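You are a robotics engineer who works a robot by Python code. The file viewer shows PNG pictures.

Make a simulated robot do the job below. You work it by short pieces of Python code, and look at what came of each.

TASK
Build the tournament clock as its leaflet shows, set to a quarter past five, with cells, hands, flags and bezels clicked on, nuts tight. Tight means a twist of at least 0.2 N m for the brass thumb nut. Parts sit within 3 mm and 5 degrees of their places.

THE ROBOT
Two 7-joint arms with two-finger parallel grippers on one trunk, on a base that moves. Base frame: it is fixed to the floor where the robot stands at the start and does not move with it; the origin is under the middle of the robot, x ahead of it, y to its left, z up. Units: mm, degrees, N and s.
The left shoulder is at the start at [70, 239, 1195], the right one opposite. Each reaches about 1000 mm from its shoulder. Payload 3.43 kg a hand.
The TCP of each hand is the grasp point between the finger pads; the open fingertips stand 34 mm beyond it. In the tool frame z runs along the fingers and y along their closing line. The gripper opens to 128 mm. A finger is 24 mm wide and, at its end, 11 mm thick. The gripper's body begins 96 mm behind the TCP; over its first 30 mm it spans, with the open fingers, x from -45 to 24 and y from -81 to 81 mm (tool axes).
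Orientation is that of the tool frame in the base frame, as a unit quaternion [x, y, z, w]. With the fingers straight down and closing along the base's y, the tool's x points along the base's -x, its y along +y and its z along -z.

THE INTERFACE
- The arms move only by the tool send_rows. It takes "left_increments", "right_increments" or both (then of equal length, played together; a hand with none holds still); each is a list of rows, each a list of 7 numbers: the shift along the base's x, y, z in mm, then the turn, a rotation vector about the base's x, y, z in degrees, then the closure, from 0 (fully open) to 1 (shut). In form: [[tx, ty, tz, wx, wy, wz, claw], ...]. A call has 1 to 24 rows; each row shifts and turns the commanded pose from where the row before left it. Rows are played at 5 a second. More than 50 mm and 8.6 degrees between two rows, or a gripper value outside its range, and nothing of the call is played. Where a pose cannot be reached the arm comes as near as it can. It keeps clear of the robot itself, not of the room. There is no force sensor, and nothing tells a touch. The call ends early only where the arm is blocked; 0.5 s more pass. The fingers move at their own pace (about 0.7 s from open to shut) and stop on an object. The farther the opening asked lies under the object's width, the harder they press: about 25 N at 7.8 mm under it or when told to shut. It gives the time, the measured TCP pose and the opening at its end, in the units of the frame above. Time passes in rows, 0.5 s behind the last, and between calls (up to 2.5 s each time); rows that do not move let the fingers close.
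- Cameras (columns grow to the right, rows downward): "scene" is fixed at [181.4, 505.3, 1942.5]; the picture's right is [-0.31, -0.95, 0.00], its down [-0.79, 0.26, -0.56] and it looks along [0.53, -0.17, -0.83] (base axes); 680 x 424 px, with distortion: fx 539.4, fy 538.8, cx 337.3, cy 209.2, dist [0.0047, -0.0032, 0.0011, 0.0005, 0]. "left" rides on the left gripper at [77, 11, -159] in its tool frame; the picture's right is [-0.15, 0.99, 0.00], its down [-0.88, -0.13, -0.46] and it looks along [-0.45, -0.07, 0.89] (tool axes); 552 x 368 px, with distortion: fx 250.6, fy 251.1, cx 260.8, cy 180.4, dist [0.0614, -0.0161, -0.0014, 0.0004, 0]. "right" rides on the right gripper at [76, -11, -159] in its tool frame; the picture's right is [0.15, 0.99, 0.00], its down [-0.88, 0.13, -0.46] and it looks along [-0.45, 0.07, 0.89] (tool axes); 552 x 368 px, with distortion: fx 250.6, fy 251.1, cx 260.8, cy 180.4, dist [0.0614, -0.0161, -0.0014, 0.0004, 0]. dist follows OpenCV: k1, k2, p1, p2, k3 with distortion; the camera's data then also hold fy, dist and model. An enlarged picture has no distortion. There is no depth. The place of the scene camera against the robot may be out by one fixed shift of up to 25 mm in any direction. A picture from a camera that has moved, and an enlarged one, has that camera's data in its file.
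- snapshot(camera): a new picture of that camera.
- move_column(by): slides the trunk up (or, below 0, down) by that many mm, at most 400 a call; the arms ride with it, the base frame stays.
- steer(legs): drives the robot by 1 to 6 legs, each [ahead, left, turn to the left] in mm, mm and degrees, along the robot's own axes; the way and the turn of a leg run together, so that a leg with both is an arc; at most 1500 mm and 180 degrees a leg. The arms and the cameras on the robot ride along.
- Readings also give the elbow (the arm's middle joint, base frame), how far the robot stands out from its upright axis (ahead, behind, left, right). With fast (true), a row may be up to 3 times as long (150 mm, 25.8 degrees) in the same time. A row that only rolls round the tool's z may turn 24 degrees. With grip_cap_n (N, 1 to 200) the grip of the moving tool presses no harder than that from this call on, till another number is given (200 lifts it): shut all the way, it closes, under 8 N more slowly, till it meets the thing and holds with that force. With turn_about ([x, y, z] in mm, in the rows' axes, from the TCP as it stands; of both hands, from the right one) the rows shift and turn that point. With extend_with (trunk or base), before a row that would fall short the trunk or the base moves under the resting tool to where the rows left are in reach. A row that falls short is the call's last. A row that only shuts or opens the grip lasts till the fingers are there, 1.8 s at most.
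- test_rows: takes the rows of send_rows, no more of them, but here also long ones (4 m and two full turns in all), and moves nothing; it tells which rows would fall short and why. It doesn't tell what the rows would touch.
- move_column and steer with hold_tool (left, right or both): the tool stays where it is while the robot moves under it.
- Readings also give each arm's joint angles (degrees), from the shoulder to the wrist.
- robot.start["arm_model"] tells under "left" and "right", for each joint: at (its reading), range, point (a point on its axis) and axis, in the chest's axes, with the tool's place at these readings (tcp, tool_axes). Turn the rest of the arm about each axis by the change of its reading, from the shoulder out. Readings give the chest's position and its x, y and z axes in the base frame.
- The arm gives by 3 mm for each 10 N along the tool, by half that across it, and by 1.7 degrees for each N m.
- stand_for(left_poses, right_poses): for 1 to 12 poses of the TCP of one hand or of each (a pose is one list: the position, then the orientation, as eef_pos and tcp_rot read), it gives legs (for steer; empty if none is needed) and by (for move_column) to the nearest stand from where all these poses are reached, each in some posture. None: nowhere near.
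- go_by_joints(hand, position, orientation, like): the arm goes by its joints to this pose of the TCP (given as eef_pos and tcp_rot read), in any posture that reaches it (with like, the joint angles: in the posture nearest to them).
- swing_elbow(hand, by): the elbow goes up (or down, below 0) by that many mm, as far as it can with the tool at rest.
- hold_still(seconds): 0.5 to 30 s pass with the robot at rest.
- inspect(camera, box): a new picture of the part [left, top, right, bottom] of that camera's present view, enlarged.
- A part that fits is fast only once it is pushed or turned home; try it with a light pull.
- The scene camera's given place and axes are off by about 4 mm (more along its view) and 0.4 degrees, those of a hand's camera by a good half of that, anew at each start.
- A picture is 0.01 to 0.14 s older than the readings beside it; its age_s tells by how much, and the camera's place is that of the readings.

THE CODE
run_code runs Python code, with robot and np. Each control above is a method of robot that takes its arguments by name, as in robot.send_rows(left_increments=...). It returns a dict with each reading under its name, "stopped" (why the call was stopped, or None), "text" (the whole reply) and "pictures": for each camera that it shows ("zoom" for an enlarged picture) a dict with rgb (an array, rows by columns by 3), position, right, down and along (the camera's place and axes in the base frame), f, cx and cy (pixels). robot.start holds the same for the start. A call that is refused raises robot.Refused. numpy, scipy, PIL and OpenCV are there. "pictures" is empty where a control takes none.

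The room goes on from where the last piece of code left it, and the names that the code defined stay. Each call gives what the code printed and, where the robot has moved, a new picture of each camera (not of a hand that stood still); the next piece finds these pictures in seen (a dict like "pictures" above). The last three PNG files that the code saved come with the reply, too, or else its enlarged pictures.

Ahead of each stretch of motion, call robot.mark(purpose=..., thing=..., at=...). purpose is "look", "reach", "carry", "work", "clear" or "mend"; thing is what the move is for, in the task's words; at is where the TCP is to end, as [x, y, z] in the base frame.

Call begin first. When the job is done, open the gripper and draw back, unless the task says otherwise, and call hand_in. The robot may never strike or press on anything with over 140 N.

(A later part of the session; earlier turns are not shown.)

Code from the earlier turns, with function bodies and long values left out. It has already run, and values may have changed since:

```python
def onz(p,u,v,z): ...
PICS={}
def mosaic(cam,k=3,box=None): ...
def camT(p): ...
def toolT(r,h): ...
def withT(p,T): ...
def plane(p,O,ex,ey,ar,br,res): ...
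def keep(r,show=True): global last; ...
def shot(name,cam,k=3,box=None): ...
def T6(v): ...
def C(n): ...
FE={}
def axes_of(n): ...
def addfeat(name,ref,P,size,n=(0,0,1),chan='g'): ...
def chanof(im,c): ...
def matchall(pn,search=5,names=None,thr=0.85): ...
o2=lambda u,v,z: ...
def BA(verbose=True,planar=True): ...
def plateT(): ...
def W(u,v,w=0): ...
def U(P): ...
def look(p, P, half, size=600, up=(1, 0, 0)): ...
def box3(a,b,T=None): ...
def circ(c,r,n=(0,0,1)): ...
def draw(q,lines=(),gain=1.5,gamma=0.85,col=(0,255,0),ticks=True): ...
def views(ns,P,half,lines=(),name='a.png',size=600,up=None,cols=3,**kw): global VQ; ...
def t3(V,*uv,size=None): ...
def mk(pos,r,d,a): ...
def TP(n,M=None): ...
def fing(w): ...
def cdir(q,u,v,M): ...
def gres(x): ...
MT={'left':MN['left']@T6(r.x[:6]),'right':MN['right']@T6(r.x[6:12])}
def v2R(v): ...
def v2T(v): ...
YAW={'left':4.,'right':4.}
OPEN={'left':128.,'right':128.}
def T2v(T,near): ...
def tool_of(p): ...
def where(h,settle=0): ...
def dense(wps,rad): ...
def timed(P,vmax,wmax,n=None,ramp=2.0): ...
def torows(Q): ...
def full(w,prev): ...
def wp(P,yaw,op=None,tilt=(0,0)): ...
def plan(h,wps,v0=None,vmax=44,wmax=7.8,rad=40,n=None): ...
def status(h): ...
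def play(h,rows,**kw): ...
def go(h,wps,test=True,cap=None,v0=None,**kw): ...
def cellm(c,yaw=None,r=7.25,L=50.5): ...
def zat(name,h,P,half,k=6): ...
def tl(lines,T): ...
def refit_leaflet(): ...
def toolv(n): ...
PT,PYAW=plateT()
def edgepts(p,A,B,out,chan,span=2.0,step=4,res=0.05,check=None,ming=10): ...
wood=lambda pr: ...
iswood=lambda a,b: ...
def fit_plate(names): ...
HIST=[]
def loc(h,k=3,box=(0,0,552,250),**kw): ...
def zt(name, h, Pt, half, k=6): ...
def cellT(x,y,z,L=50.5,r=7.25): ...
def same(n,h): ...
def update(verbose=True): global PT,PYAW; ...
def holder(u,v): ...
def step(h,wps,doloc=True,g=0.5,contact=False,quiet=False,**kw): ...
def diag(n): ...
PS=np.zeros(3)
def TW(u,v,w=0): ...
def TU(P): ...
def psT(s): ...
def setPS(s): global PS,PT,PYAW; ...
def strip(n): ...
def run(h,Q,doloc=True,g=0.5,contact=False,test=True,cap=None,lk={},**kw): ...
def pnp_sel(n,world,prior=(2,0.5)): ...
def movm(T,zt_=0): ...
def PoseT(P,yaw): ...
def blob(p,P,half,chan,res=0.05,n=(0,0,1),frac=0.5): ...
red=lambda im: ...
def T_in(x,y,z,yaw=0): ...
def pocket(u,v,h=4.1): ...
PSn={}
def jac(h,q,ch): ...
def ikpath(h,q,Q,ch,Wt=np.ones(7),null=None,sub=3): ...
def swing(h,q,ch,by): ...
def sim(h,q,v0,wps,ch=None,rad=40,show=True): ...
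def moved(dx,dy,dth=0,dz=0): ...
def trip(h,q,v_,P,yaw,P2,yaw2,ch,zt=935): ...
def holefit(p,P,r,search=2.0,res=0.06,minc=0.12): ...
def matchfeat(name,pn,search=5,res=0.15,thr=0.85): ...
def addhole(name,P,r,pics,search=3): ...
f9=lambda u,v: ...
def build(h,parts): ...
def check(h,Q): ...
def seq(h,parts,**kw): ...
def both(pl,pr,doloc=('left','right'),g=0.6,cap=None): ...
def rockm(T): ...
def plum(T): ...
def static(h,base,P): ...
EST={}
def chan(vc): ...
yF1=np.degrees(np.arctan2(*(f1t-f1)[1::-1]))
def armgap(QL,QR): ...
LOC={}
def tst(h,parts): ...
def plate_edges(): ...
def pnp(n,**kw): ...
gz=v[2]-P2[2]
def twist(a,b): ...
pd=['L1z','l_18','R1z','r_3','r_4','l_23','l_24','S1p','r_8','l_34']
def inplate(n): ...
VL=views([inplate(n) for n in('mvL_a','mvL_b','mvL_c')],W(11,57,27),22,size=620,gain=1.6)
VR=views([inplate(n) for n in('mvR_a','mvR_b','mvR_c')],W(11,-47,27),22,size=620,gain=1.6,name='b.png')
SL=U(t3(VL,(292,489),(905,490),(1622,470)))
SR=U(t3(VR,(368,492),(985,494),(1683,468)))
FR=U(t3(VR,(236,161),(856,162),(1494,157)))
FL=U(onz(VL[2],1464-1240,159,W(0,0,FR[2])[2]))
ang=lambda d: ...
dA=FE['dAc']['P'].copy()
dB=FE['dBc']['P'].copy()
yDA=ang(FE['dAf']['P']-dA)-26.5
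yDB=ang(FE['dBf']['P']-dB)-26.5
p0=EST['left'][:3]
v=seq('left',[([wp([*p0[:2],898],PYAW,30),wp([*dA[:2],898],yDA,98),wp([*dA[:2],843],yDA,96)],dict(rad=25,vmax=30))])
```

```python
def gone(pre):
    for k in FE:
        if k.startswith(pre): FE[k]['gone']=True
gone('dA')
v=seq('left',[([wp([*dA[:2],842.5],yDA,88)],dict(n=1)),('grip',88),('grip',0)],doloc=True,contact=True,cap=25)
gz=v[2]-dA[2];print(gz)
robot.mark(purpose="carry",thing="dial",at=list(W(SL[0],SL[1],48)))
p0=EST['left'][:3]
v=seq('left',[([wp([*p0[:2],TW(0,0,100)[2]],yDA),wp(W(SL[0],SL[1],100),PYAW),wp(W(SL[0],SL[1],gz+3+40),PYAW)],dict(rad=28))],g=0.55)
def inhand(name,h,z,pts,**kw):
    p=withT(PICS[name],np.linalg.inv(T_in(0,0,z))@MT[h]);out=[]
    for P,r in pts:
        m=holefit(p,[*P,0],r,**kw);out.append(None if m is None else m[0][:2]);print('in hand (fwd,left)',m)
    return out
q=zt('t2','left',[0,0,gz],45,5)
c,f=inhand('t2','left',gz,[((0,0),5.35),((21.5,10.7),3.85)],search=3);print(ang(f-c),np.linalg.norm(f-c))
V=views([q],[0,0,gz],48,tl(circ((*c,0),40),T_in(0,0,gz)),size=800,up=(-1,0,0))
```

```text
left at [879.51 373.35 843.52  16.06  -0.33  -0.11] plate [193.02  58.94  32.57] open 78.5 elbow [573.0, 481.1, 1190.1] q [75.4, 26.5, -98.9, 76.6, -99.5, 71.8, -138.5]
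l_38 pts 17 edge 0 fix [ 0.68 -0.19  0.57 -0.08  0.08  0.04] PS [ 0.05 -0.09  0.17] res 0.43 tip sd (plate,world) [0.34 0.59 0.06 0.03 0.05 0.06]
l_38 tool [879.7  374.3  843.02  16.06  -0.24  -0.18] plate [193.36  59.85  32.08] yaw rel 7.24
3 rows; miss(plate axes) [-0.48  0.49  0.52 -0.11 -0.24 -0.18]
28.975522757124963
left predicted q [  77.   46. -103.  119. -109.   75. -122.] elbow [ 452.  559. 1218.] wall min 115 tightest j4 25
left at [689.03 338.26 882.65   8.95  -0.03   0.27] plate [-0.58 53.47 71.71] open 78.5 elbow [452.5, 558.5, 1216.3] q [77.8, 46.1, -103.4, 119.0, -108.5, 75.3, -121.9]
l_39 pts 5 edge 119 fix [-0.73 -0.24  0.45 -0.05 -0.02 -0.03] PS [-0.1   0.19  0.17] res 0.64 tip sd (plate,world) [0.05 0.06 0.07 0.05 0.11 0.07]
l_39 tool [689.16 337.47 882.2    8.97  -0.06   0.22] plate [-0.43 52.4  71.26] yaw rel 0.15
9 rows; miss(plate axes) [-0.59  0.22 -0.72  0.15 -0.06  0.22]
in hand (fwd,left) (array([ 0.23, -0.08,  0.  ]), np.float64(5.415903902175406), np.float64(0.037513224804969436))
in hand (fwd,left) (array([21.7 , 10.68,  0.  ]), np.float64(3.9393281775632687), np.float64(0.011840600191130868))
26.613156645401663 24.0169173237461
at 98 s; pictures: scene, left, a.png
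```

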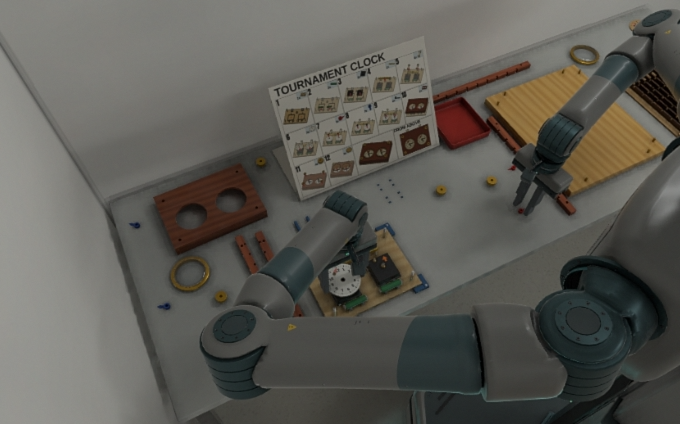

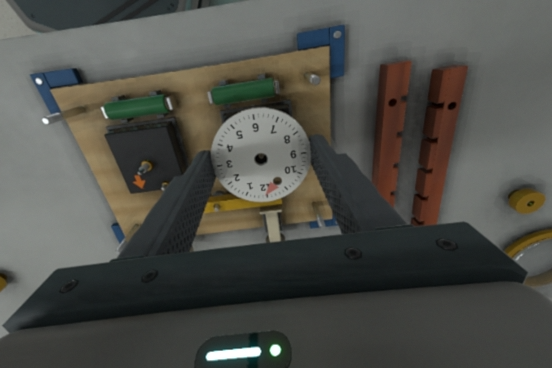

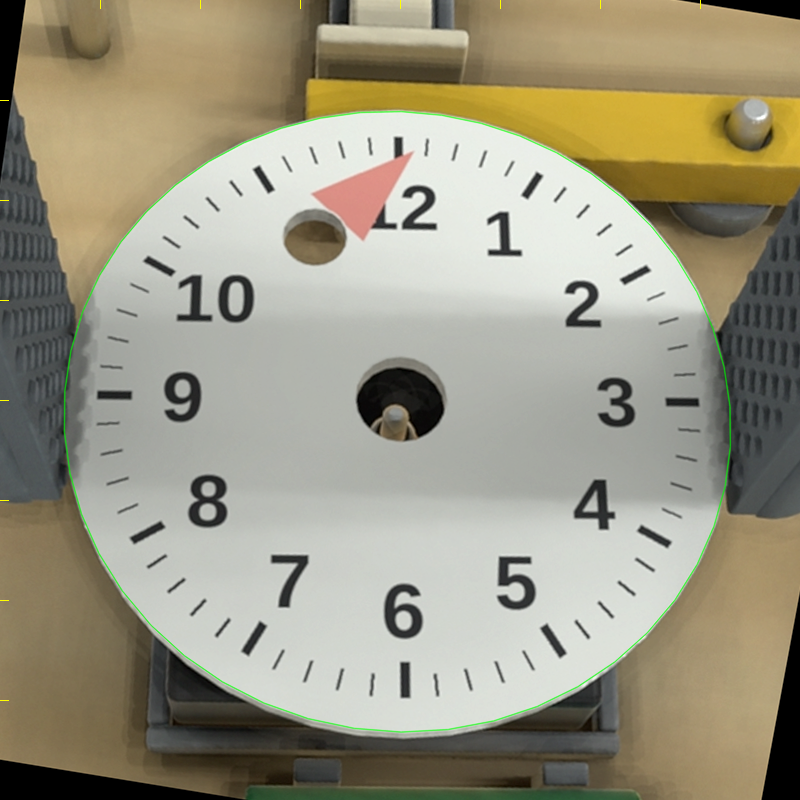

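```python
tx=SL[:2]-c+[0.05,0.03]
v=seq('left',[([wp(W(*tx,55),PYAW-0.3),wp(W(*tx,16.6+3+gz-1.2),PYAW-0.3)],dict(vmax=5,rad=2))],contact=True)
q=zt('t2','left',[0,0,gz],45,5)
V=views([q],[0,0,gz],45,tl(circ((*c,0),40),T_in(0,0,gz)),size=800,up=(-1,0,0))
```

```text
left predicted q [  76.   46. -104.  117. -111.   73. -123.] elbow [ 454.  557. 1203.] wall min 115 tightest j4 25
left at [688.68 337.81 860.97   8.51  -0.08  -0.11] plate [-0.86 52.81 50.02] open 78.5 elbow [450.6, 561.0, 1201.4] q [75.6, 45.7, -104.0, 117.4, -110.9, 73.4, -122.7]
l_40 pts 4 edge 116 fix [ 0.29 -0.2   1.28 -0.03 -0.1  -0.04] PS [-0.11  0.2   0.18] res 0.48 tip sd (plate,world) [0.04 0.07 0.08 0.05 0.12 0.08]
l_40 tool [689.17 337.8  859.78   8.5   -0.19  -0.14] plate [-0.35 52.72 48.84] yaw rel -0.33
7 rows; miss(plate axes) [-0.2   0.16  1.46 -0.02 -0.19 -0.14]
at 100 s; pictures: scene, left, a.png
```

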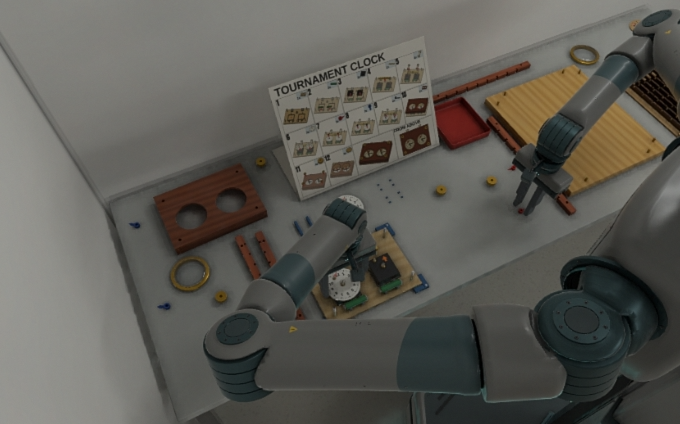

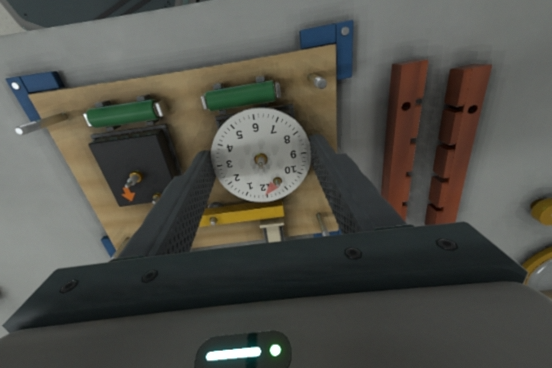

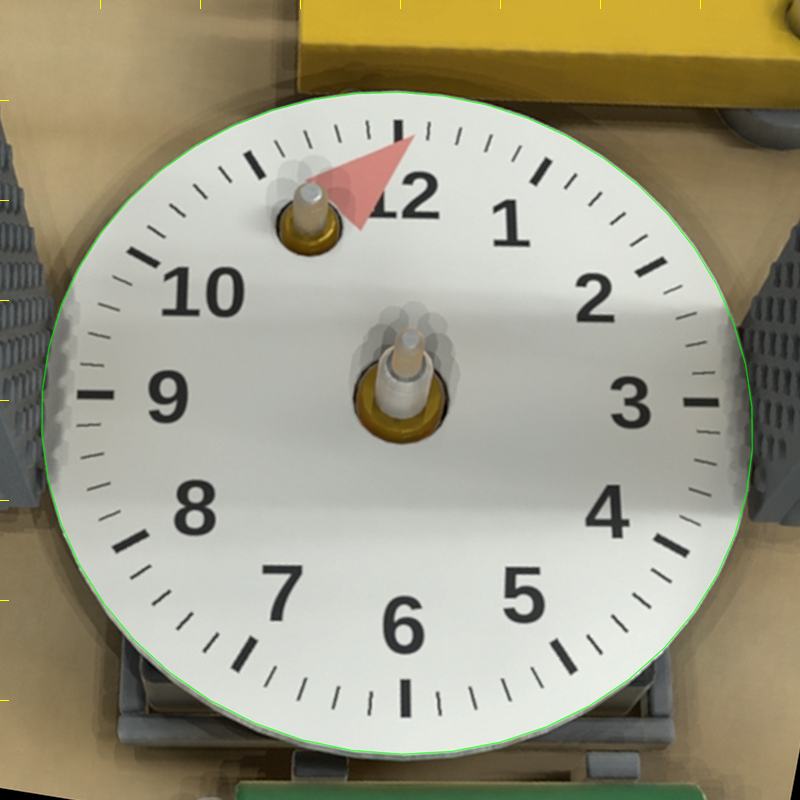

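```python
robot.mark(purpose="clear",thing="dial",at=list(W(*tx,80)))
v=seq('left',[('grip',90)],doloc=False,contact=True)
robot.mark(purpose="reach",thing="dial",at=[*dB[:2],842.5])
p0=EST['left'][:3]
v=seq('left',[([wp([*p0[:2],TW(0,0,104)[2]],PYAW,96),wp([*dB[:2],TW(0,0,104)[2]],yDB,96),wp([*dB[:2],843],yDB,96)],dict(rad=25))])
```

```text
left at [689.27 337.73 859.71   8.58  -0.11  -0.14] plate [-0.26 52.63 48.77] open 90.3 elbow [454.5, 557.4, 1205.3] q [76.0, 45.5, -104.9, 117.2, -110.9, 72.9, -122.6]
1 rows; miss(plate axes) [-0.12  0.08  1.39  0.07 -0.11 -0.14]
left predicted q [  76.   17. -102.   80. -101.   73. -145.] elbow [ 622.  432. 1187.] wall min 114 tightest j4 24
left at [894.97 257.56 842.48  -3.7    0.22  -0.09] plate [190.7  -58.15  31.54] open 96.8 elbow [621.3, 433.9, 1185.2] q [76.3, 17.2, -101.6, 80.7, -101.2, 72.6, -144.4]
l_41 pts 13 edge 5 fix [-0.07 -0.05 -0.07 -0.02 -0.    0.04] PS [-0.11  0.04  0.11] res 0.28 tip sd (plate,world) [0.34 0.33 0.12 0.05 0.03 0.12]
l_41 tool [894.94 257.49 842.55  -3.74   0.23  -0.12] plate [190.73 -57.82  31.61] yaw rel -12.49
10 rows; miss(plate axes) [ 0.36  0.98 -0.45  0.13  0.23 -0.12]
at 104 s; pictures: scene, left, 1144_zoom.png, 1145_zoom.png, 1146_zoom.png
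```

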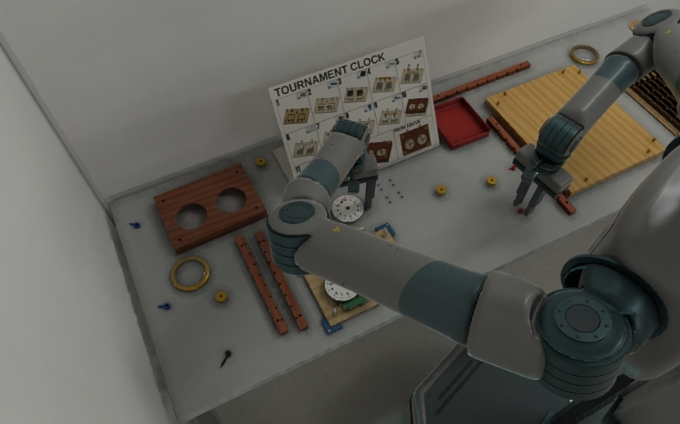

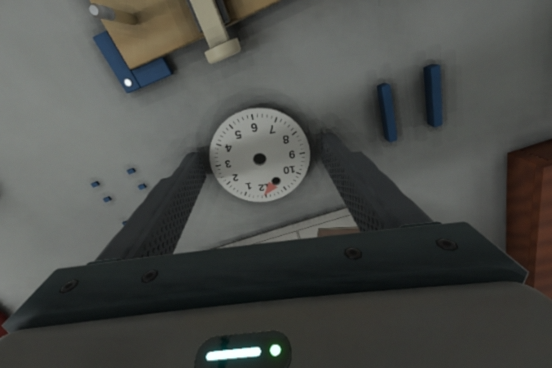

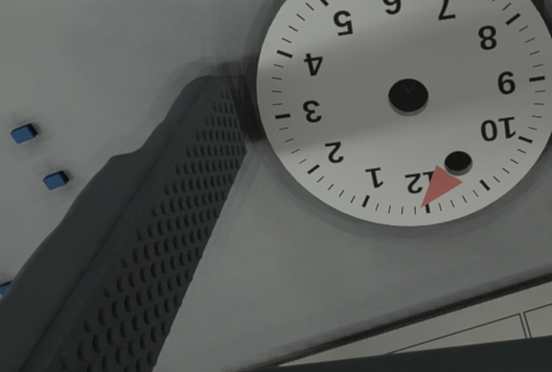

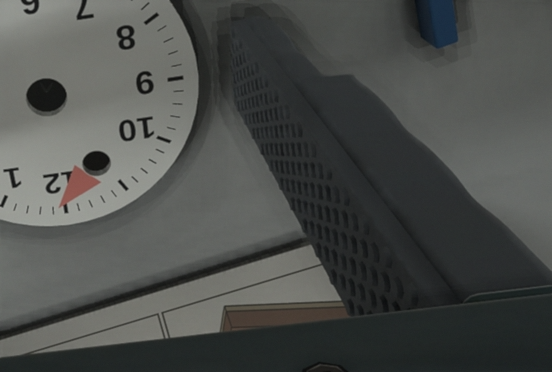

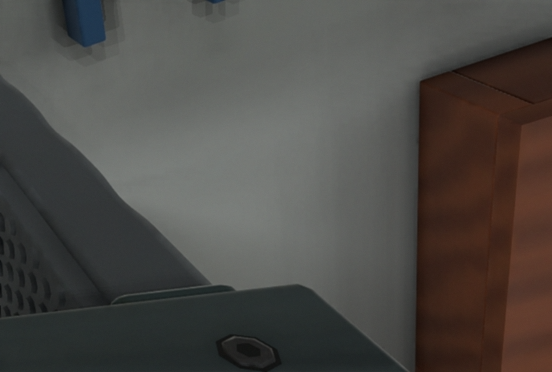

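```python
gone('dB');gz=v[2]-dB[2]
v=seq('left',[('grip',0)],doloc=False,contact=True,cap=25)
robot.mark(purpose="carry",thing="dial",at=list(W(SR[0],SR[1],48)))
p0=EST['left'][:3]
v=seq('left',[([wp([*p0[:2],TW(0,0,100)[2]],yDB),wp(W(SR[0],SR[1],100),PYAW-0.8),wp(W(SR[0],SR[1],gz+3+40),PYAW-0.8)],dict(rad=28))],g=0.55)
q=zt('t2','left',[0,0,gz],45,5)
c,f=inhand('t2','left',gz,[((0,0),5.35),((21.5,10.7),3.85)],search=3);print(gz,ang(f-c),np.linalg.norm(f-c))
V=views([q],[0,0,gz],48,tl(circ((*c,0),40),T_in(0,0,gz)),size=600,up=(-1,0,0))
```

```text
left at [894.15 256.89 842.82  -3.95   0.18  -0.19] plate [189.86 -58.3   31.88] open 78.4 elbow [621.3, 433.9, 1185.2] q [76.2, 17.3, -101.6, 80.9, -101.3, 72.6, -144.6]
1 rows; miss(plate axes) [-0.68  0.01  0.04 -0.15  0.06 -0.13]
left predicted q [  77.   34. -104.  122. -111.   78. -107.] elbow [ 535.  515. 1200.] wall min 171 tightest j4 22
left at [704.37 233.59 883.01   7.62   0.06   0.  ] plate [ -1.26 -52.43  72.07] open 78.4 elbow [531.3, 519.0, 1196.4] q [76.5, 33.5, -103.4, 121.9, -111.1, 78.8, -107.9]
l_42 pts 3 edge 124 fix [ 0.38  0.57  0.22  0.   -0.02  0.1 ] PS [-0.13  0.27  0.16] res 0.54 tip sd (plate,world) [0.05 0.09 0.09 0.06 0.15 0.09]
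l_42 tool [704.97 233.91 883.08   7.53   0.09   0.  ] plate [ -0.64 -52.44  72.13] yaw rel -1.28
9 rows; miss(plate axes) [-0.58  0.1   0.61 -0.43  0.09  0.  ]
in hand (fwd,left) (array([ 0.03, -0.13,  0.  ]), np.float64(5.40369860109421), np.float64(0.03272351455515787))
in hand (fwd,left) (array([21.58, 10.55,  0.  ]), np.float64(3.9324426389294143), np.float64(0.018198214912240385))
28.520103682429635 26.36845328314085 24.05528989109844
at 108 s; pictures: scene, left, a.png
```

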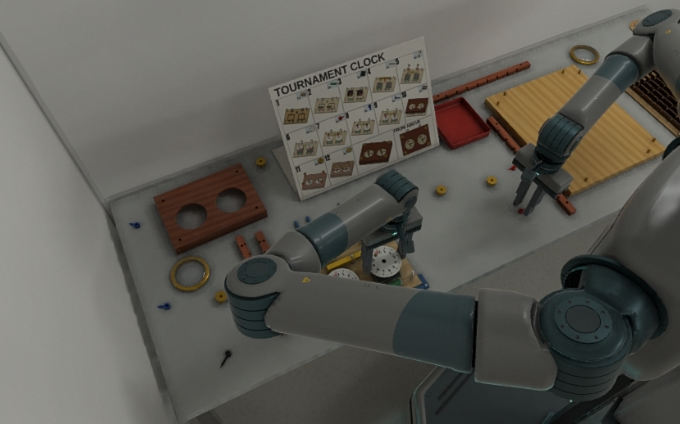

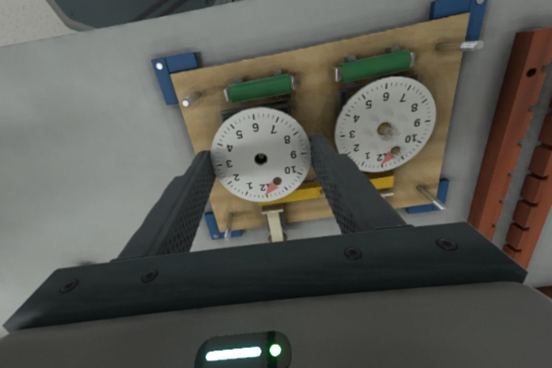

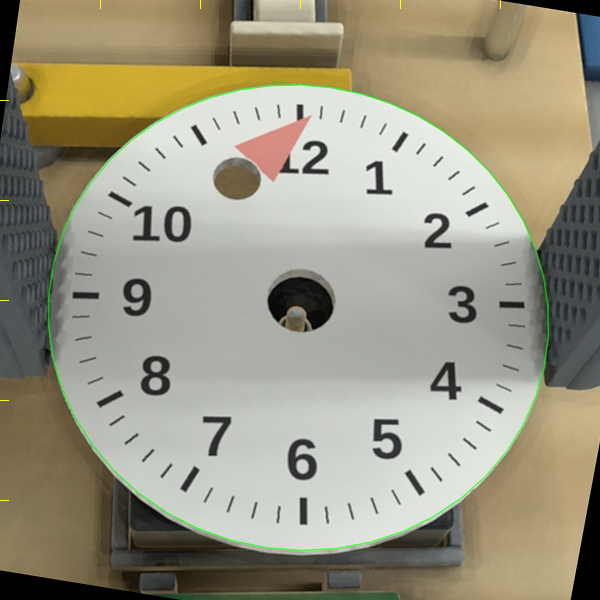

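```python
tx=SR[:2]-c
v=seq('left',[([wp(W(*tx,55),PYAW-0.65),wp(W(*tx,19.86+gz-1.3),PYAW-0.65)],dict(vmax=5,rad=2))],contact=True)
print('dial top w',U(v[:3])[2]-gz)
q=zt('t2','left',[0,0,gz],45,5)
V=views([q],[0,0,gz],45,tl(circ((*c,0),40),T_in(0,0,gz)),size=700,up=(-1,0,0))
```

```text
left predicted q [  74.   33. -104.  120. -113.   77. -108.] elbow [ 532.  510. 1183.] wall min 173 tightest j4 22
left at [705.12 234.11 859.54   7.97  -0.11  -0.23] plate [ -0.46 -52.27  48.6 ] open 78.4 elbow [529.0, 513.5, 1185.0] q [74.5, 33.2, -105.0, 119.7, -113.8, 76.5, -108.1]
l_43 pts 1 edge 124 fix [ 0.54  0.39  0.7  -0.01 -0.02 -0.01] PS [-0.09  0.52  0.15] res 0.35 tip sd (plate,world) [0.04 0.08 0.09 0.11 0.14 0.09]
l_43 tool [705.83 234.56 859.12   7.97  -0.14  -0.25] plate [  0.28 -52.18  48.18] yaw rel -0.82
7 rows; miss(plate axes) [ 0.37  0.24  1.1  -0.19 -0.14 -0.25]
dial top w 19.657625335320397
at 110 s; pictures: scene, left, a.png
```

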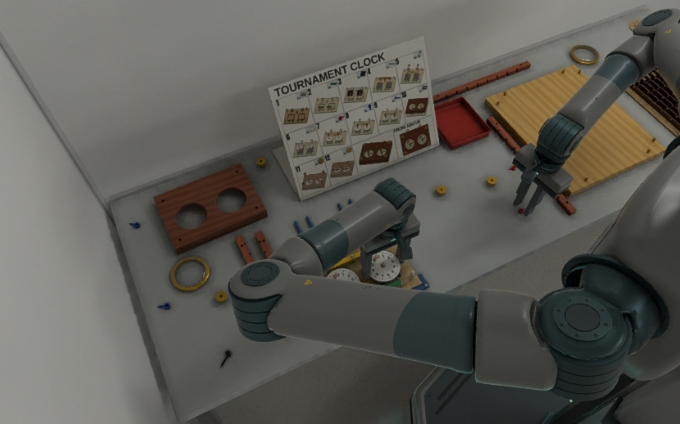

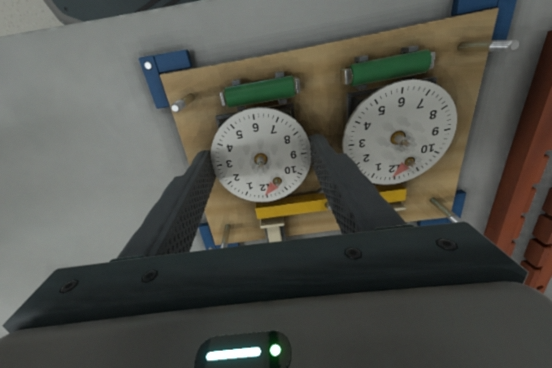

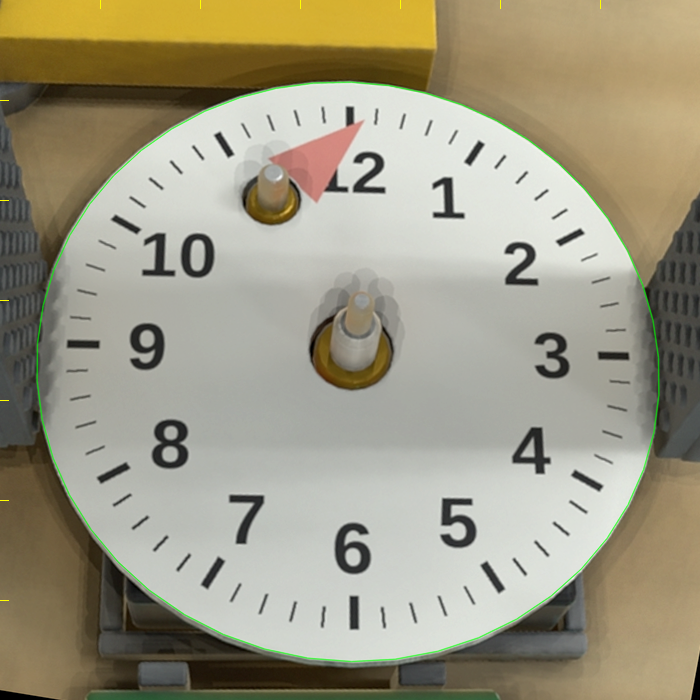

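```python
pin=withT(V[0],np.linalg.inv(T_in(0,0,gz))@camT(V[0]));tip=onz(pin,365,120,0);print('printed flag dir',ang(tip[:2]-f),np.linalg.norm(tip[:2]-f),'12 dir',ang(onz(pin,350,115,0)[:2]-onz(pin,354,612,0)[:2]))
robot.mark(purpose="clear",thing="dial",at=list(W(*tx,80)))
v=seq('left',[('grip',90)],doloc=True,contact=True,lk=dict(k=4,box=(100,0,552,240)))
n=LOC['left'][0]
for nm,S in(('L',SL),('R',SR)):
    for hh in(1,2,3,4,5,6,7,8,9,10):
        a=np.radians(-30*hh);P=W(S[0]+26.5*np.cos(a),S[1]+26.5*np.sin(a),19.75);k='p%s%d'%(nm,hh)
        addfeat(k,n,P,4.5);FE[k]['pl']=U(P);FE[k]['fixed']=True
zat('mv_d','left',W(10,-47,25),28);same('mv_d','left');zat('mv_e','left',W(10,57,25),28);same('mv_e','left');PSn['mv_d']=PSn['mv_e']=PS.copy()
def pins(S,F): return circ(W(*S),1.0)+circ(W(*F),1.2)
V=views(['mv_d'],W(11,-47,27),22,pins(SR,FR),size=620);V=views(['mv_e'],W(11,57,27),22,pins(SL,FL),size=620,name='b.png')
```

```text
printed flag dir -45.384200953721916 17.715178565895695 12 dir 0.4019592537793899
left at [704.85 233.91 857.86   8.02  -0.24  -0.1 ] plate [ -0.79 -52.67  46.92] open 90.5 elbow [529.0, 513.5, 1185.0] q [74.4, 33.2, -105.1, 119.6, -113.8, 76.5, -108.2]
l_44 pts 1 edge 120 fix [ 1.03  1.03 -0.02 -0.03  0.03  0.03] PS [-0.13  0.64  0.16] res 0.31 tip sd (plate,world) [0.04 0.09 0.11 0.11 0.14 0.11]
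l_44 tool [705.86 235.02 858.39   8.    -0.2   -0.13] plate [  0.41 -51.85  47.45] yaw rel -0.81
1 rows; miss(plate axes) [ 0.47  0.69  0.37 -0.16 -0.2  -0.13]
at 111 s; pictures: scene, left, a.png, b.png
```

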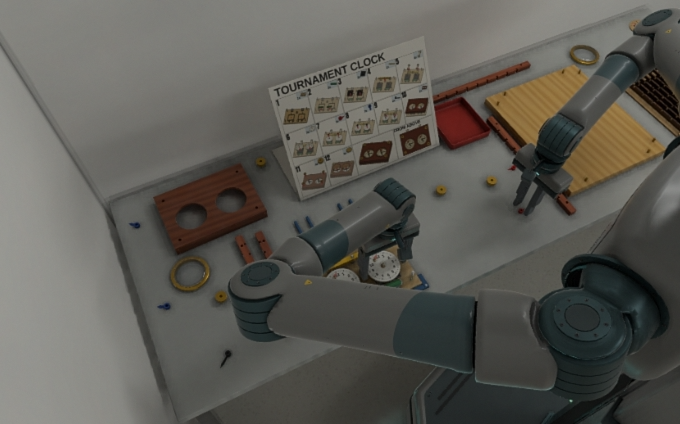

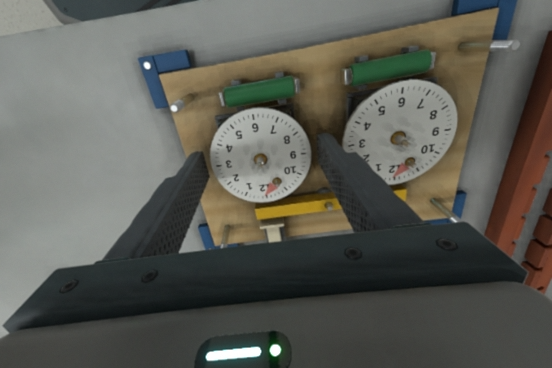

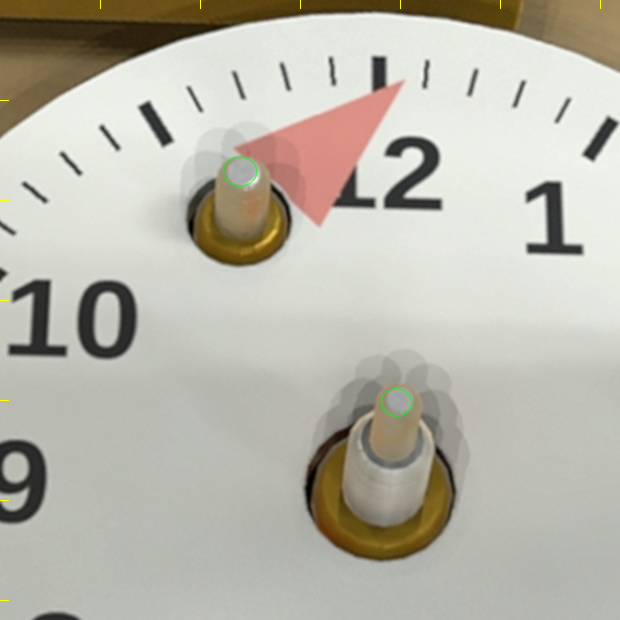

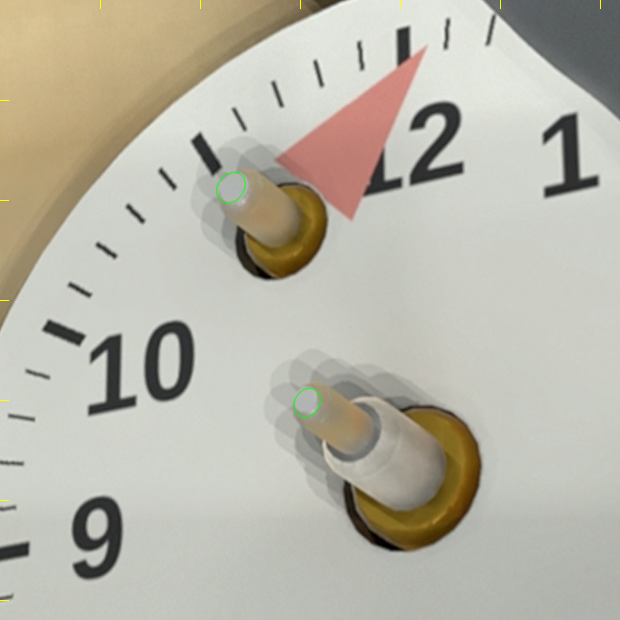

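```python
f1=FE['f1']['P'].copy();f2=FE['f2']['P'].copy();f1[2]=f2[2]=808.8;yH1=72.0
robot.mark(purpose="reach",thing="flag",at=[*f1[:2],836.8])
p0=EST['left'][:3]
both([([wp([*p0[:2],925],PYAW,90),wp([735,650,915],yH1,26)],dict(rad=35))],[([wp([*f1[:2],837.3],yF1,22)],dict(n=4))],doloc=('right',))
def flagm(T): return tl(circ((0,0,0),6)+circ((0,0,0),2.27)+circ((0,0,-8),6)+[np.array([[4.5,3.9,-6.8],[16.8,0,-6.8],[4.5,-3.9,-6.8]])],T)
zat('t','right',f1,20);same('t','right')
views(['t'],f1,20,flagm(PoseT(f1,yF1)),size=700,up=(np.cos(np.radians(yF1)),np.sin(np.radians(yF1)),0))
```

```text
left predicted q [  80.   52.  -96.   71.  -91.   75. -116.] elbow [ 415.  574. 1242.] wall min 90 tightest j4 21
right predicted q [  62.   56. -107.  140. -131.   78.    9.] elbow [ 883. -463. 1164.] wall min 1191 tightest j4 2
left at [732.79 649.96 915.68  71.9    0.25  -0.1 ] plate [ 90.59 354.07 104.74] open 26.5 elbow [408.4, 578.2, 1241.2] q [80.1, 52.5, -95.9, 72.6, -92.0, 74.7, -114.7]
left 13 rows; miss [-2.19  0.3   0.68 -0.1   0.25 -0.1 ]
right at [ 758.99 -158.1   837.    -71.84    0.08    0.01] plate [  -7.32 -448.46   26.06] open 22.4 elbow [880.0, -464.7, 1164.4] q [62.2, 56.9, -106.2, 139.9, -131.0, 77.8, 8.8]
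r_45 pts 2 edge 0 fix [ 0.18  1.32  0.31 -0.02  0.   -0.04] PS [-0.13  0.64  0.16] res 0.47 tip sd (plate,world) [1.22 0.32 0.23 0.11 0.1  0.23]
r_45 tool [ 759.78 -159.24  837.35  -71.8     0.05    0.01] plate [  -6.71 -449.71   26.41] yaw rel -80.61
right 13 rows; miss [ 1.13  0.86  0.05 -0.17  0.05  0.01]
at 115 s; pictures: scene, right, left, a.png
```

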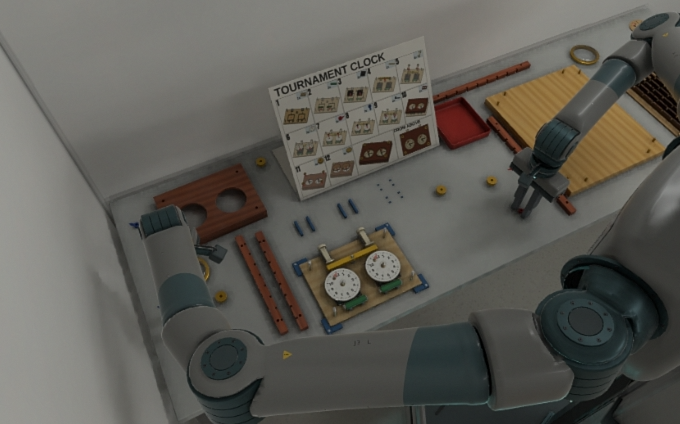

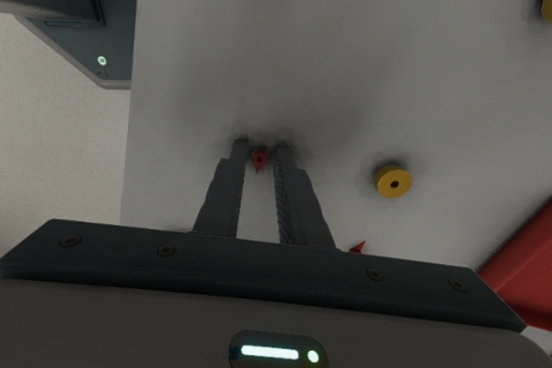

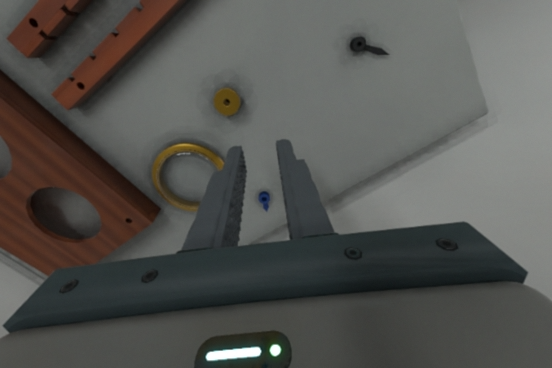

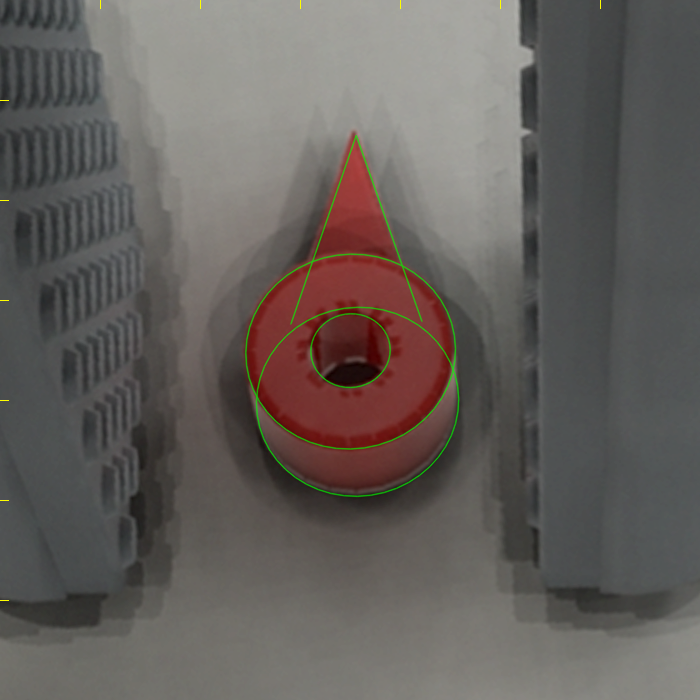

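```python
gone('f1')
EST['right']=HIST[-1][2][:6]+0.8*(HIST[-1][3]-HIST[-1][2][:6])*[1,1,1,0,0,0]
v=seq('right',[([wp([*f1[:2],837.0],yF1,17)],dict(n=1)),('grip',17),('grip',0)],doloc=False,contact=True,cap=25)
gz=837.15-808.8
q=zt('t2','right',[0,0,gz],16);V=views([q],[0,0,gz],16,flagm(T_in(0,0,gz)),size=600,up=(-1,0,0),gain=2.2,name='b.png')
robot.mark(purpose="carry",thing="flag",at=list(W(FL[0],FL[1],57)))
p0=EST['right'][:3];FY=PYAW-45
v=seq('right',[([wp([*p0[:2],850],yF1),wp([805,-90,900],yF1+5),wp(W(FL[0],FL[1]-110,112),FY),wp(W(FL[0],FL[1],105),FY),wp(W(FL[0],FL[1],27.9+4+8+gz),FY)],dict(rad=[8,40,40,25]))],g=0.55)
q=zt('t2','right',[0,0,gz],16);V=views([q],[0,0,gz],16,flagm(T_in(0,0,gz))+tl(circ(W(*FL),1.2),np.linalg.inv(v2T(v))),size=800,up=(-1,0,0),gain=2.2)
```

```text
right at [ 759.26 -160.79  838.07  -71.37    0.06    0.11] plate [  -7.46 -451.16   27.13] open 10.8 elbow [881.4, -465.2, 1165.7] q [62.2, 57.0, -106.3, 140.0, -131.0, 77.7, 8.3]
3 rows; miss(plate axes) [ 0.38 -0.59  1.07  0.26  0.06  0.11]
right at [711.13 350.24 878.18 -36.31  -0.09  -0.1 ] plate [23.27 61.21 67.24] open 10.8 elbow [814.3, 29.7, 1173.0] q [73.6, -13.1, -97.5, 71.9, -104.4, 81.4, -29.5]
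r_46 pts 23 edge 105 fix [ 1.2  -0.53 -0.21  0.07 -0.02 -0.04] PS [-0.04  0.22  0.08] res 1.12 tip sd (plate,world) [0.04 0.04 0.07 0.09 0.12 0.07]
r_46 tool [710.98 351.6  878.03 -36.28  -0.09  -0.02] plate [23.13 63.03 67.09] yaw rel -45.01
16 rows; miss(plate axes) [ 1.68 -0.53 -1.16 -0.09 -0.09 -0.02]
at 121 s; pictures: scene, right, b.png, a.png
```

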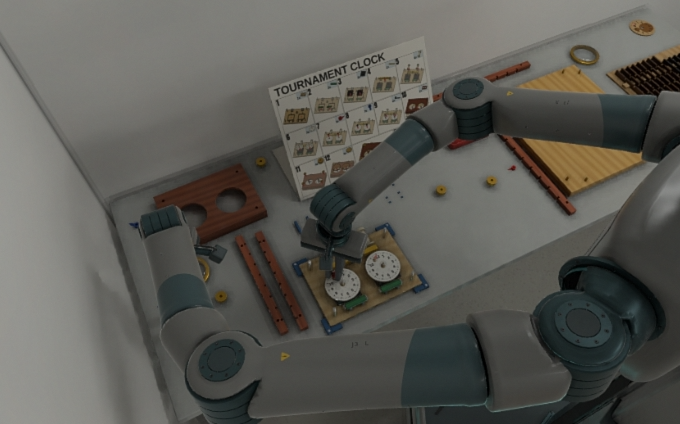

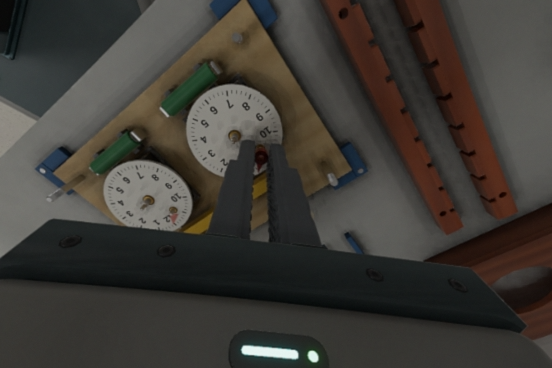

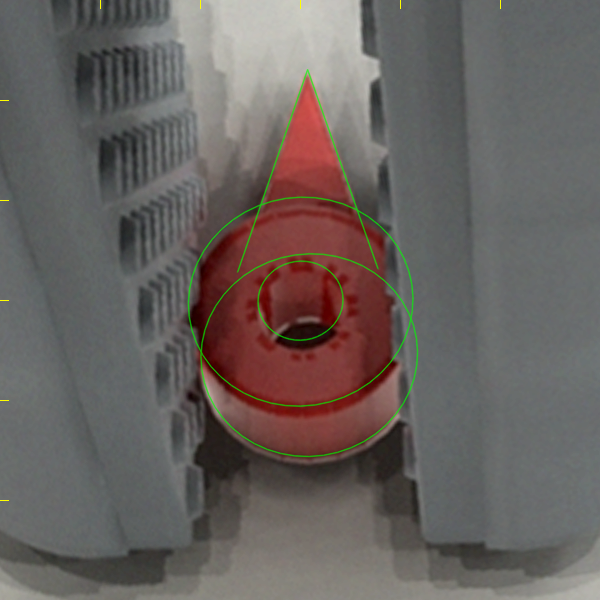

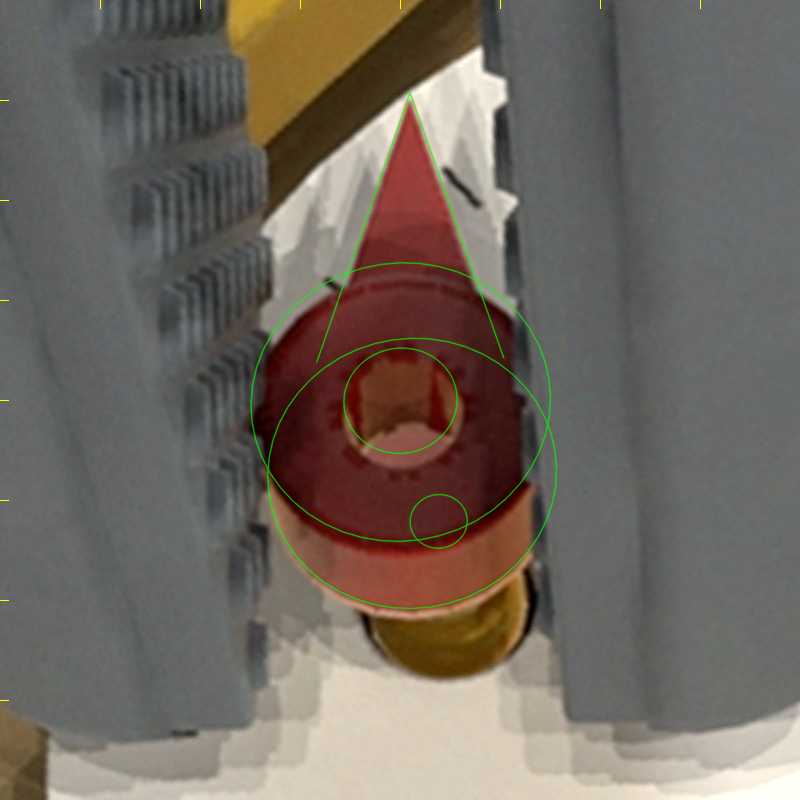

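```python
import inspect as _i
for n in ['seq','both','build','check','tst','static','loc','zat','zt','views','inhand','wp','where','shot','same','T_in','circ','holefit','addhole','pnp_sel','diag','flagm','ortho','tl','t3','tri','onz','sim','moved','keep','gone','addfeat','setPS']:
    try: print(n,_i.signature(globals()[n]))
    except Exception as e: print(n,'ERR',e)
print(EST.keys(), YAW, OPEN if 'OPEN' in globals() else None)
print(U(EST['right'][:3,3]) if hasattr(EST['right'],'shape') else EST['right'])
print(FL,FR,SL,SR,PYAW,FY,gz)
```

```text
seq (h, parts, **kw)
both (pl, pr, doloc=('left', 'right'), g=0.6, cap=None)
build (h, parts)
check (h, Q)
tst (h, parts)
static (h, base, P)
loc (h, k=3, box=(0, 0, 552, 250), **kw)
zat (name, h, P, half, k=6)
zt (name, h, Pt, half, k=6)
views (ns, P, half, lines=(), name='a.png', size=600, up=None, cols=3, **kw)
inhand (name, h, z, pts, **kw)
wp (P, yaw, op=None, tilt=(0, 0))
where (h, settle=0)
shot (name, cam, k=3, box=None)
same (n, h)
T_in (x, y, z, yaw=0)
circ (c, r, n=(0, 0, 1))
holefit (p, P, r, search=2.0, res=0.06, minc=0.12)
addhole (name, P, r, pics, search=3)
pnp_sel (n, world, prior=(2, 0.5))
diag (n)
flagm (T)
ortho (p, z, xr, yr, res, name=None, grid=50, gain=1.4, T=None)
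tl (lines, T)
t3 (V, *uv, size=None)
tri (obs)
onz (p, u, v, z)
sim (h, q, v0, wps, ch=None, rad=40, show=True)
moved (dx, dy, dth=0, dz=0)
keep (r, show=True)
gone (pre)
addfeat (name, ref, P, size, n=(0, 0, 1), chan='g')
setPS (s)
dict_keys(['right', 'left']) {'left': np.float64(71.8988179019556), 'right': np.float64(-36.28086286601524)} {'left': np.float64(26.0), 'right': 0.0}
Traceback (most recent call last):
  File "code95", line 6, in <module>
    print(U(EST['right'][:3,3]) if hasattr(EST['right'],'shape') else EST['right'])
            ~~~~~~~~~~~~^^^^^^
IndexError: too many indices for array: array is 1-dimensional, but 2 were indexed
at 121 s; pictures: none, as the robot has not moved
```

```python
where('right')
v=loc('right')
zat('fz','right',W(*FL),22);same('fz','right')
T=v2T(v)@T_in(0.5,0,gz)
V=views(['fz'],W(*FL),22,flagm(T)+circ(W(*FL),2)+circ(W(FL[0],FL[1],20.8),4),size=800)
print(U(T[:3,3]))
```

```text
r_47 pts 23 edge 104 fix [ 1.17 -0.53 -0.21  0.07 -0.02 -0.04] PS [-0.04  0.2   0.08] res 1.10 tip sd (plate,world) [0.04 0.04 0.07 0.09 0.12 0.07]
r_47 tool [710.98 351.58 878.03 -36.28  -0.08  -0.02] plate [23.13 63.03 67.09] yaw rel -45.00
[22.78 63.34 38.74]
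at 121 s; pictures: a.png
```

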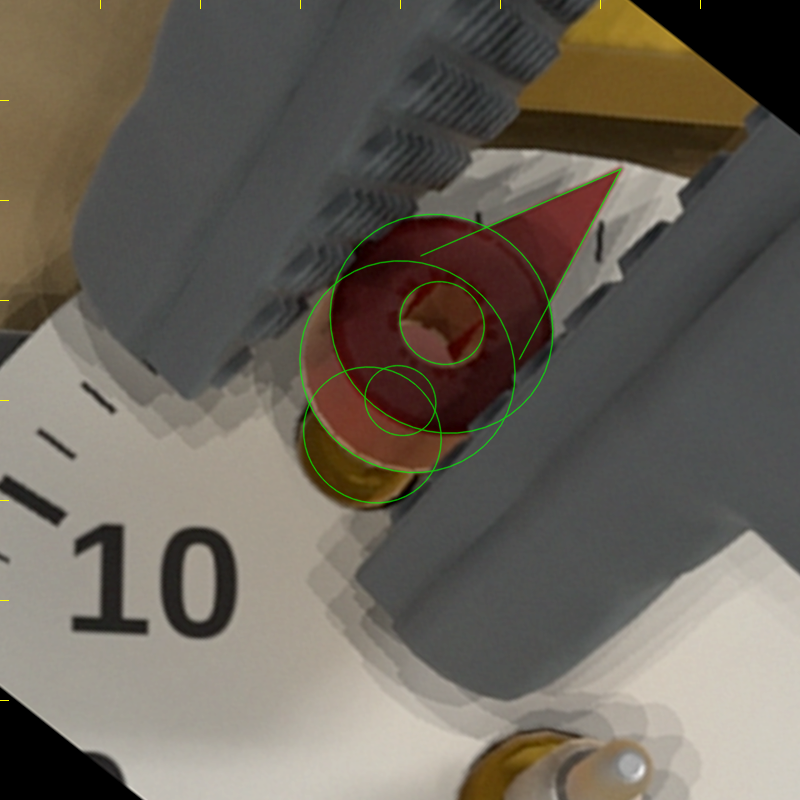

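```python
tg=np.array([FL[0]+0.35,FL[1]-0.35])
robot.mark(purpose='carry',thing='flag',at=list(W(*tg,57)))
v=seq('right',[([wp(W(*tg,65.3),FY)],dict(n=1))],g=0.7)
T=v2T(v)@T_in(0.5,0,gz);print(U(T[:3,3]))
zat('fz','right',W(*FL),22);same('fz','right')
V=views(['fz'],W(*FL),22,flagm(T)+circ(W(*FL),2)+circ(W(FL[0],FL[1],20.8),4),size=800)
```

```text
right at [708.66 349.83 875.59 -36.25  -0.11  -0.1 ] plate [20.57 61.65 64.65] open 10.8 elbow [814.8, 28.4, 1171.2] q [73.4, -13.1, -97.7, 71.9, -104.5, 81.3, -29.4]
r_48 pts 23 edge 103 fix [ 1.68  1.23  0.2   0.08 -0.   -0.02] PS [-0.07  0.17  0.08] res 1.07 tip sd (plate,world) [0.04 0.04 0.07 0.09 0.11 0.07]
r_48 tool [710.29 350.86 875.87 -36.24  -0.09  -0.03] plate [22.38 62.44 64.93] yaw rel -44.97
1 rows; miss(plate axes) [ 0.34 -0.34 -0.37 -0.05 -0.09 -0.03]
[22.03 62.75 36.58]
at 121 s; pictures: scene, a.png
```

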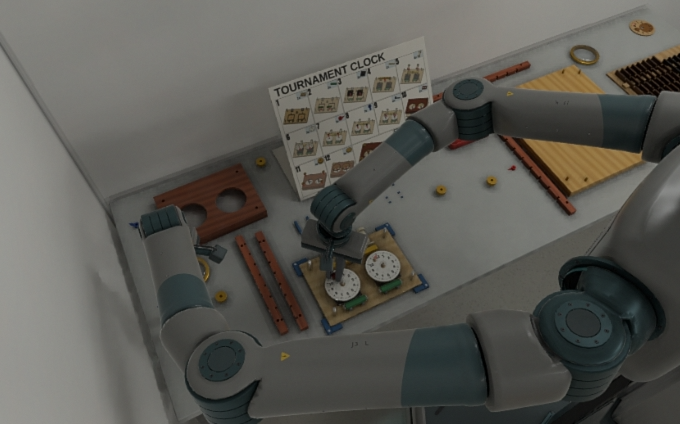

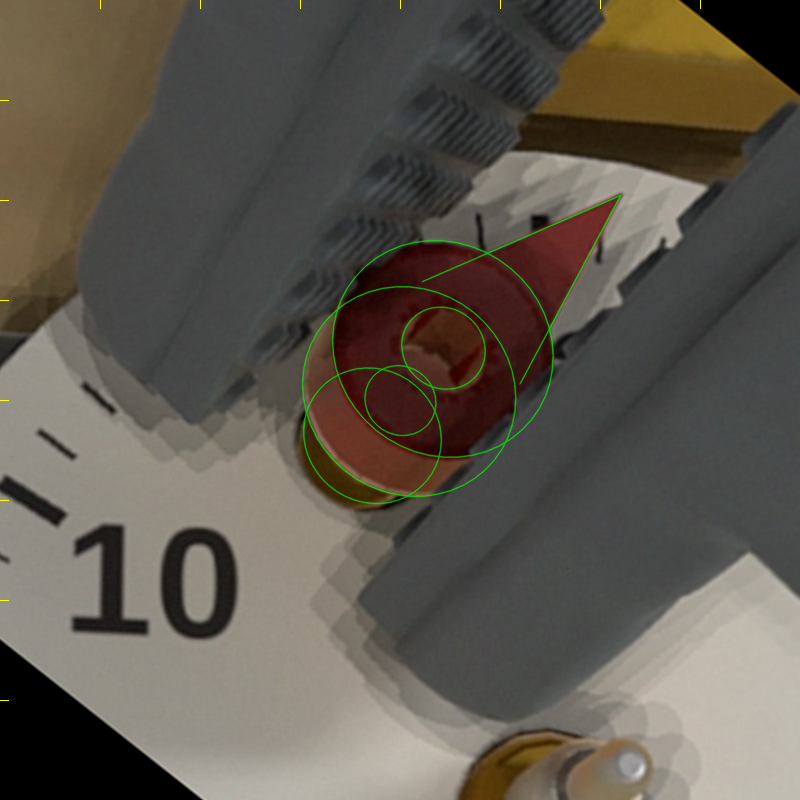

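```python
v=seq('right',[([wp(W(*tg,63.8),FY)],dict(n=1)),([wp(W(*tg,59.5),FY)],dict(n=2))],contact=True)
T=v2T(v)@T_in(0.5,0,gz);print(U(T[:3,3]))
zat('fz','right',W(*FL),22);same('fz','right')
V=views(['fz'],W(*FL),22,flagm(T)+circ(W(*FL),2)+circ(W(FL[0],FL[1],20.8),4),size=800)
```

```text
right at [708.29 350.51 871.43 -36.16  -0.02  -0.02] plate [20.34 62.4  60.49] open 10.8 elbow [811.9, 27.6, 1169.5] q [73.0, -13.2, -98.0, 71.5, -104.7, 80.9, -29.5]
r_49 pts 21 edge 102 fix [ 1.24  1.25  0.22  0.17 -0.08  0.03] PS [-0.09  0.19  0.16] res 1.73 tip sd (plate,world) [0.05 0.04 0.07 0.08 0.13 0.07]
r_49 tool [709.42 351.04 871.58 -36.23   0.01   0.15] plate [21.65 62.71 60.64] yaw rel -45.04
3 rows; miss(plate axes) [-0.45  0.    1.14 -0.04  0.01  0.15]
[21.23 63.08 32.29]
at 122 s; pictures: scene, right, a.png
```

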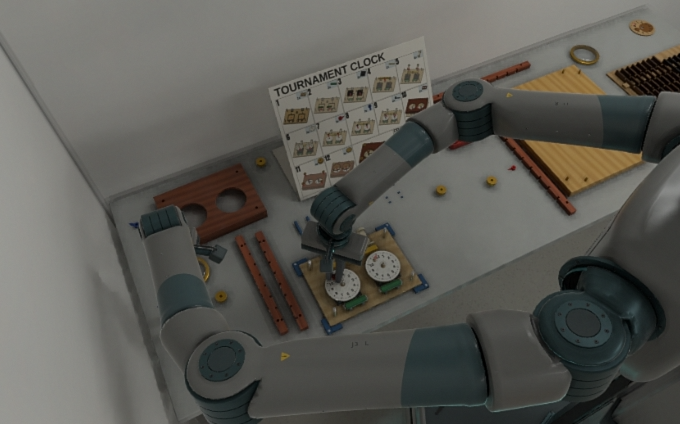

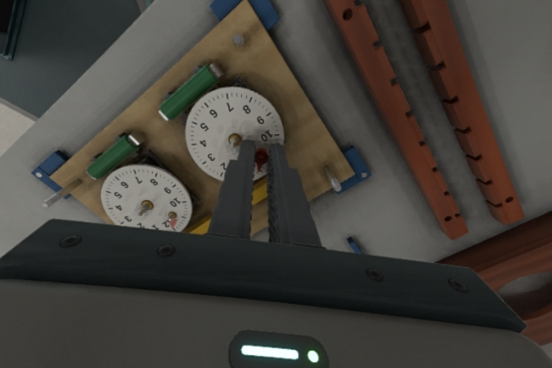

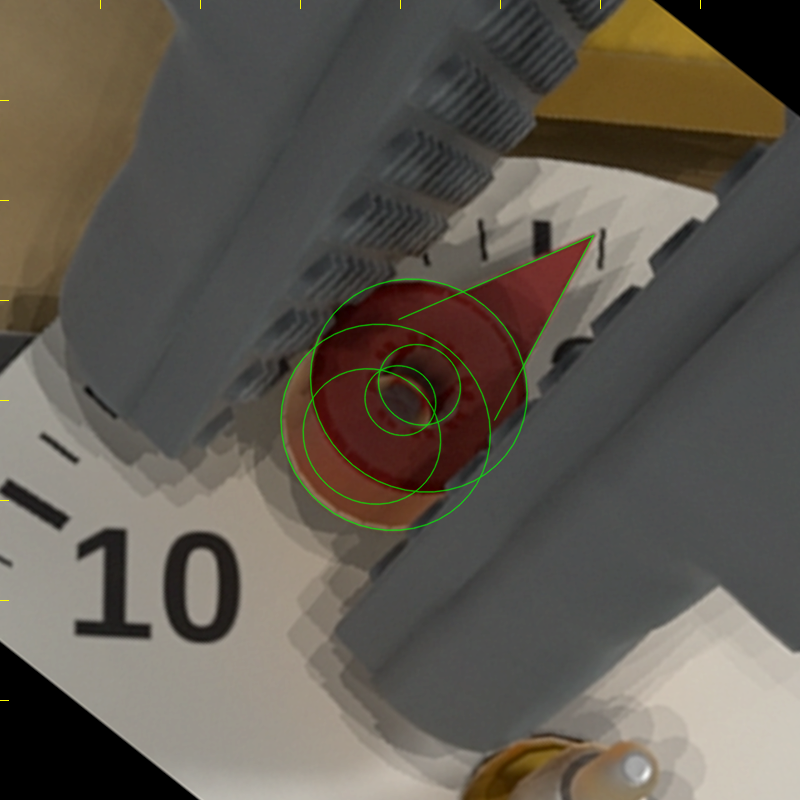

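```python
robot.mark(purpose='work',thing='flag',at=list(W(*tg,57)))
v=seq('right',[([wp(W(*tg,54.0),FY)],dict(n=3))],contact=True)
T=v2T(v)@T_in(0.5,0,gz);print(U(T[:3,3]))
zat('fz2','right',W(*FL),22);same('fz2','right')
V=views(['fz2'],W(*FL),22,flagm(T)+circ(W(*FL),2),size=800)
```

```text
right at [708.1  349.88 867.38 -36.24  -0.07  -0.11] plate [20.17 61.76 56.44] open 10.8 elbow [810.3, 29.6, 1165.2] q [72.8, -13.3, -98.2, 71.2, -104.9, 80.7, -29.7]
r_50 pts 21 edge 101 fix [ 1.3   2.19 -0.26  0.35 -0.02 -0.01] PS [-0.11  0.19  0.18] res 3.19 tip sd (plate,world) [0.05 0.04 0.08 0.09 0.13 0.08]
r_50 tool [709.44 350.58 868.15 -36.24   0.08   0.21] plate [21.64 62.24 57.21] yaw rel -45.07
3 rows; miss(plate axes) [-0.4  -0.51  3.21 -0.05  0.08  0.21]
[21.2  62.65 28.86]
at 123 s; pictures: scene, right, a.png
```

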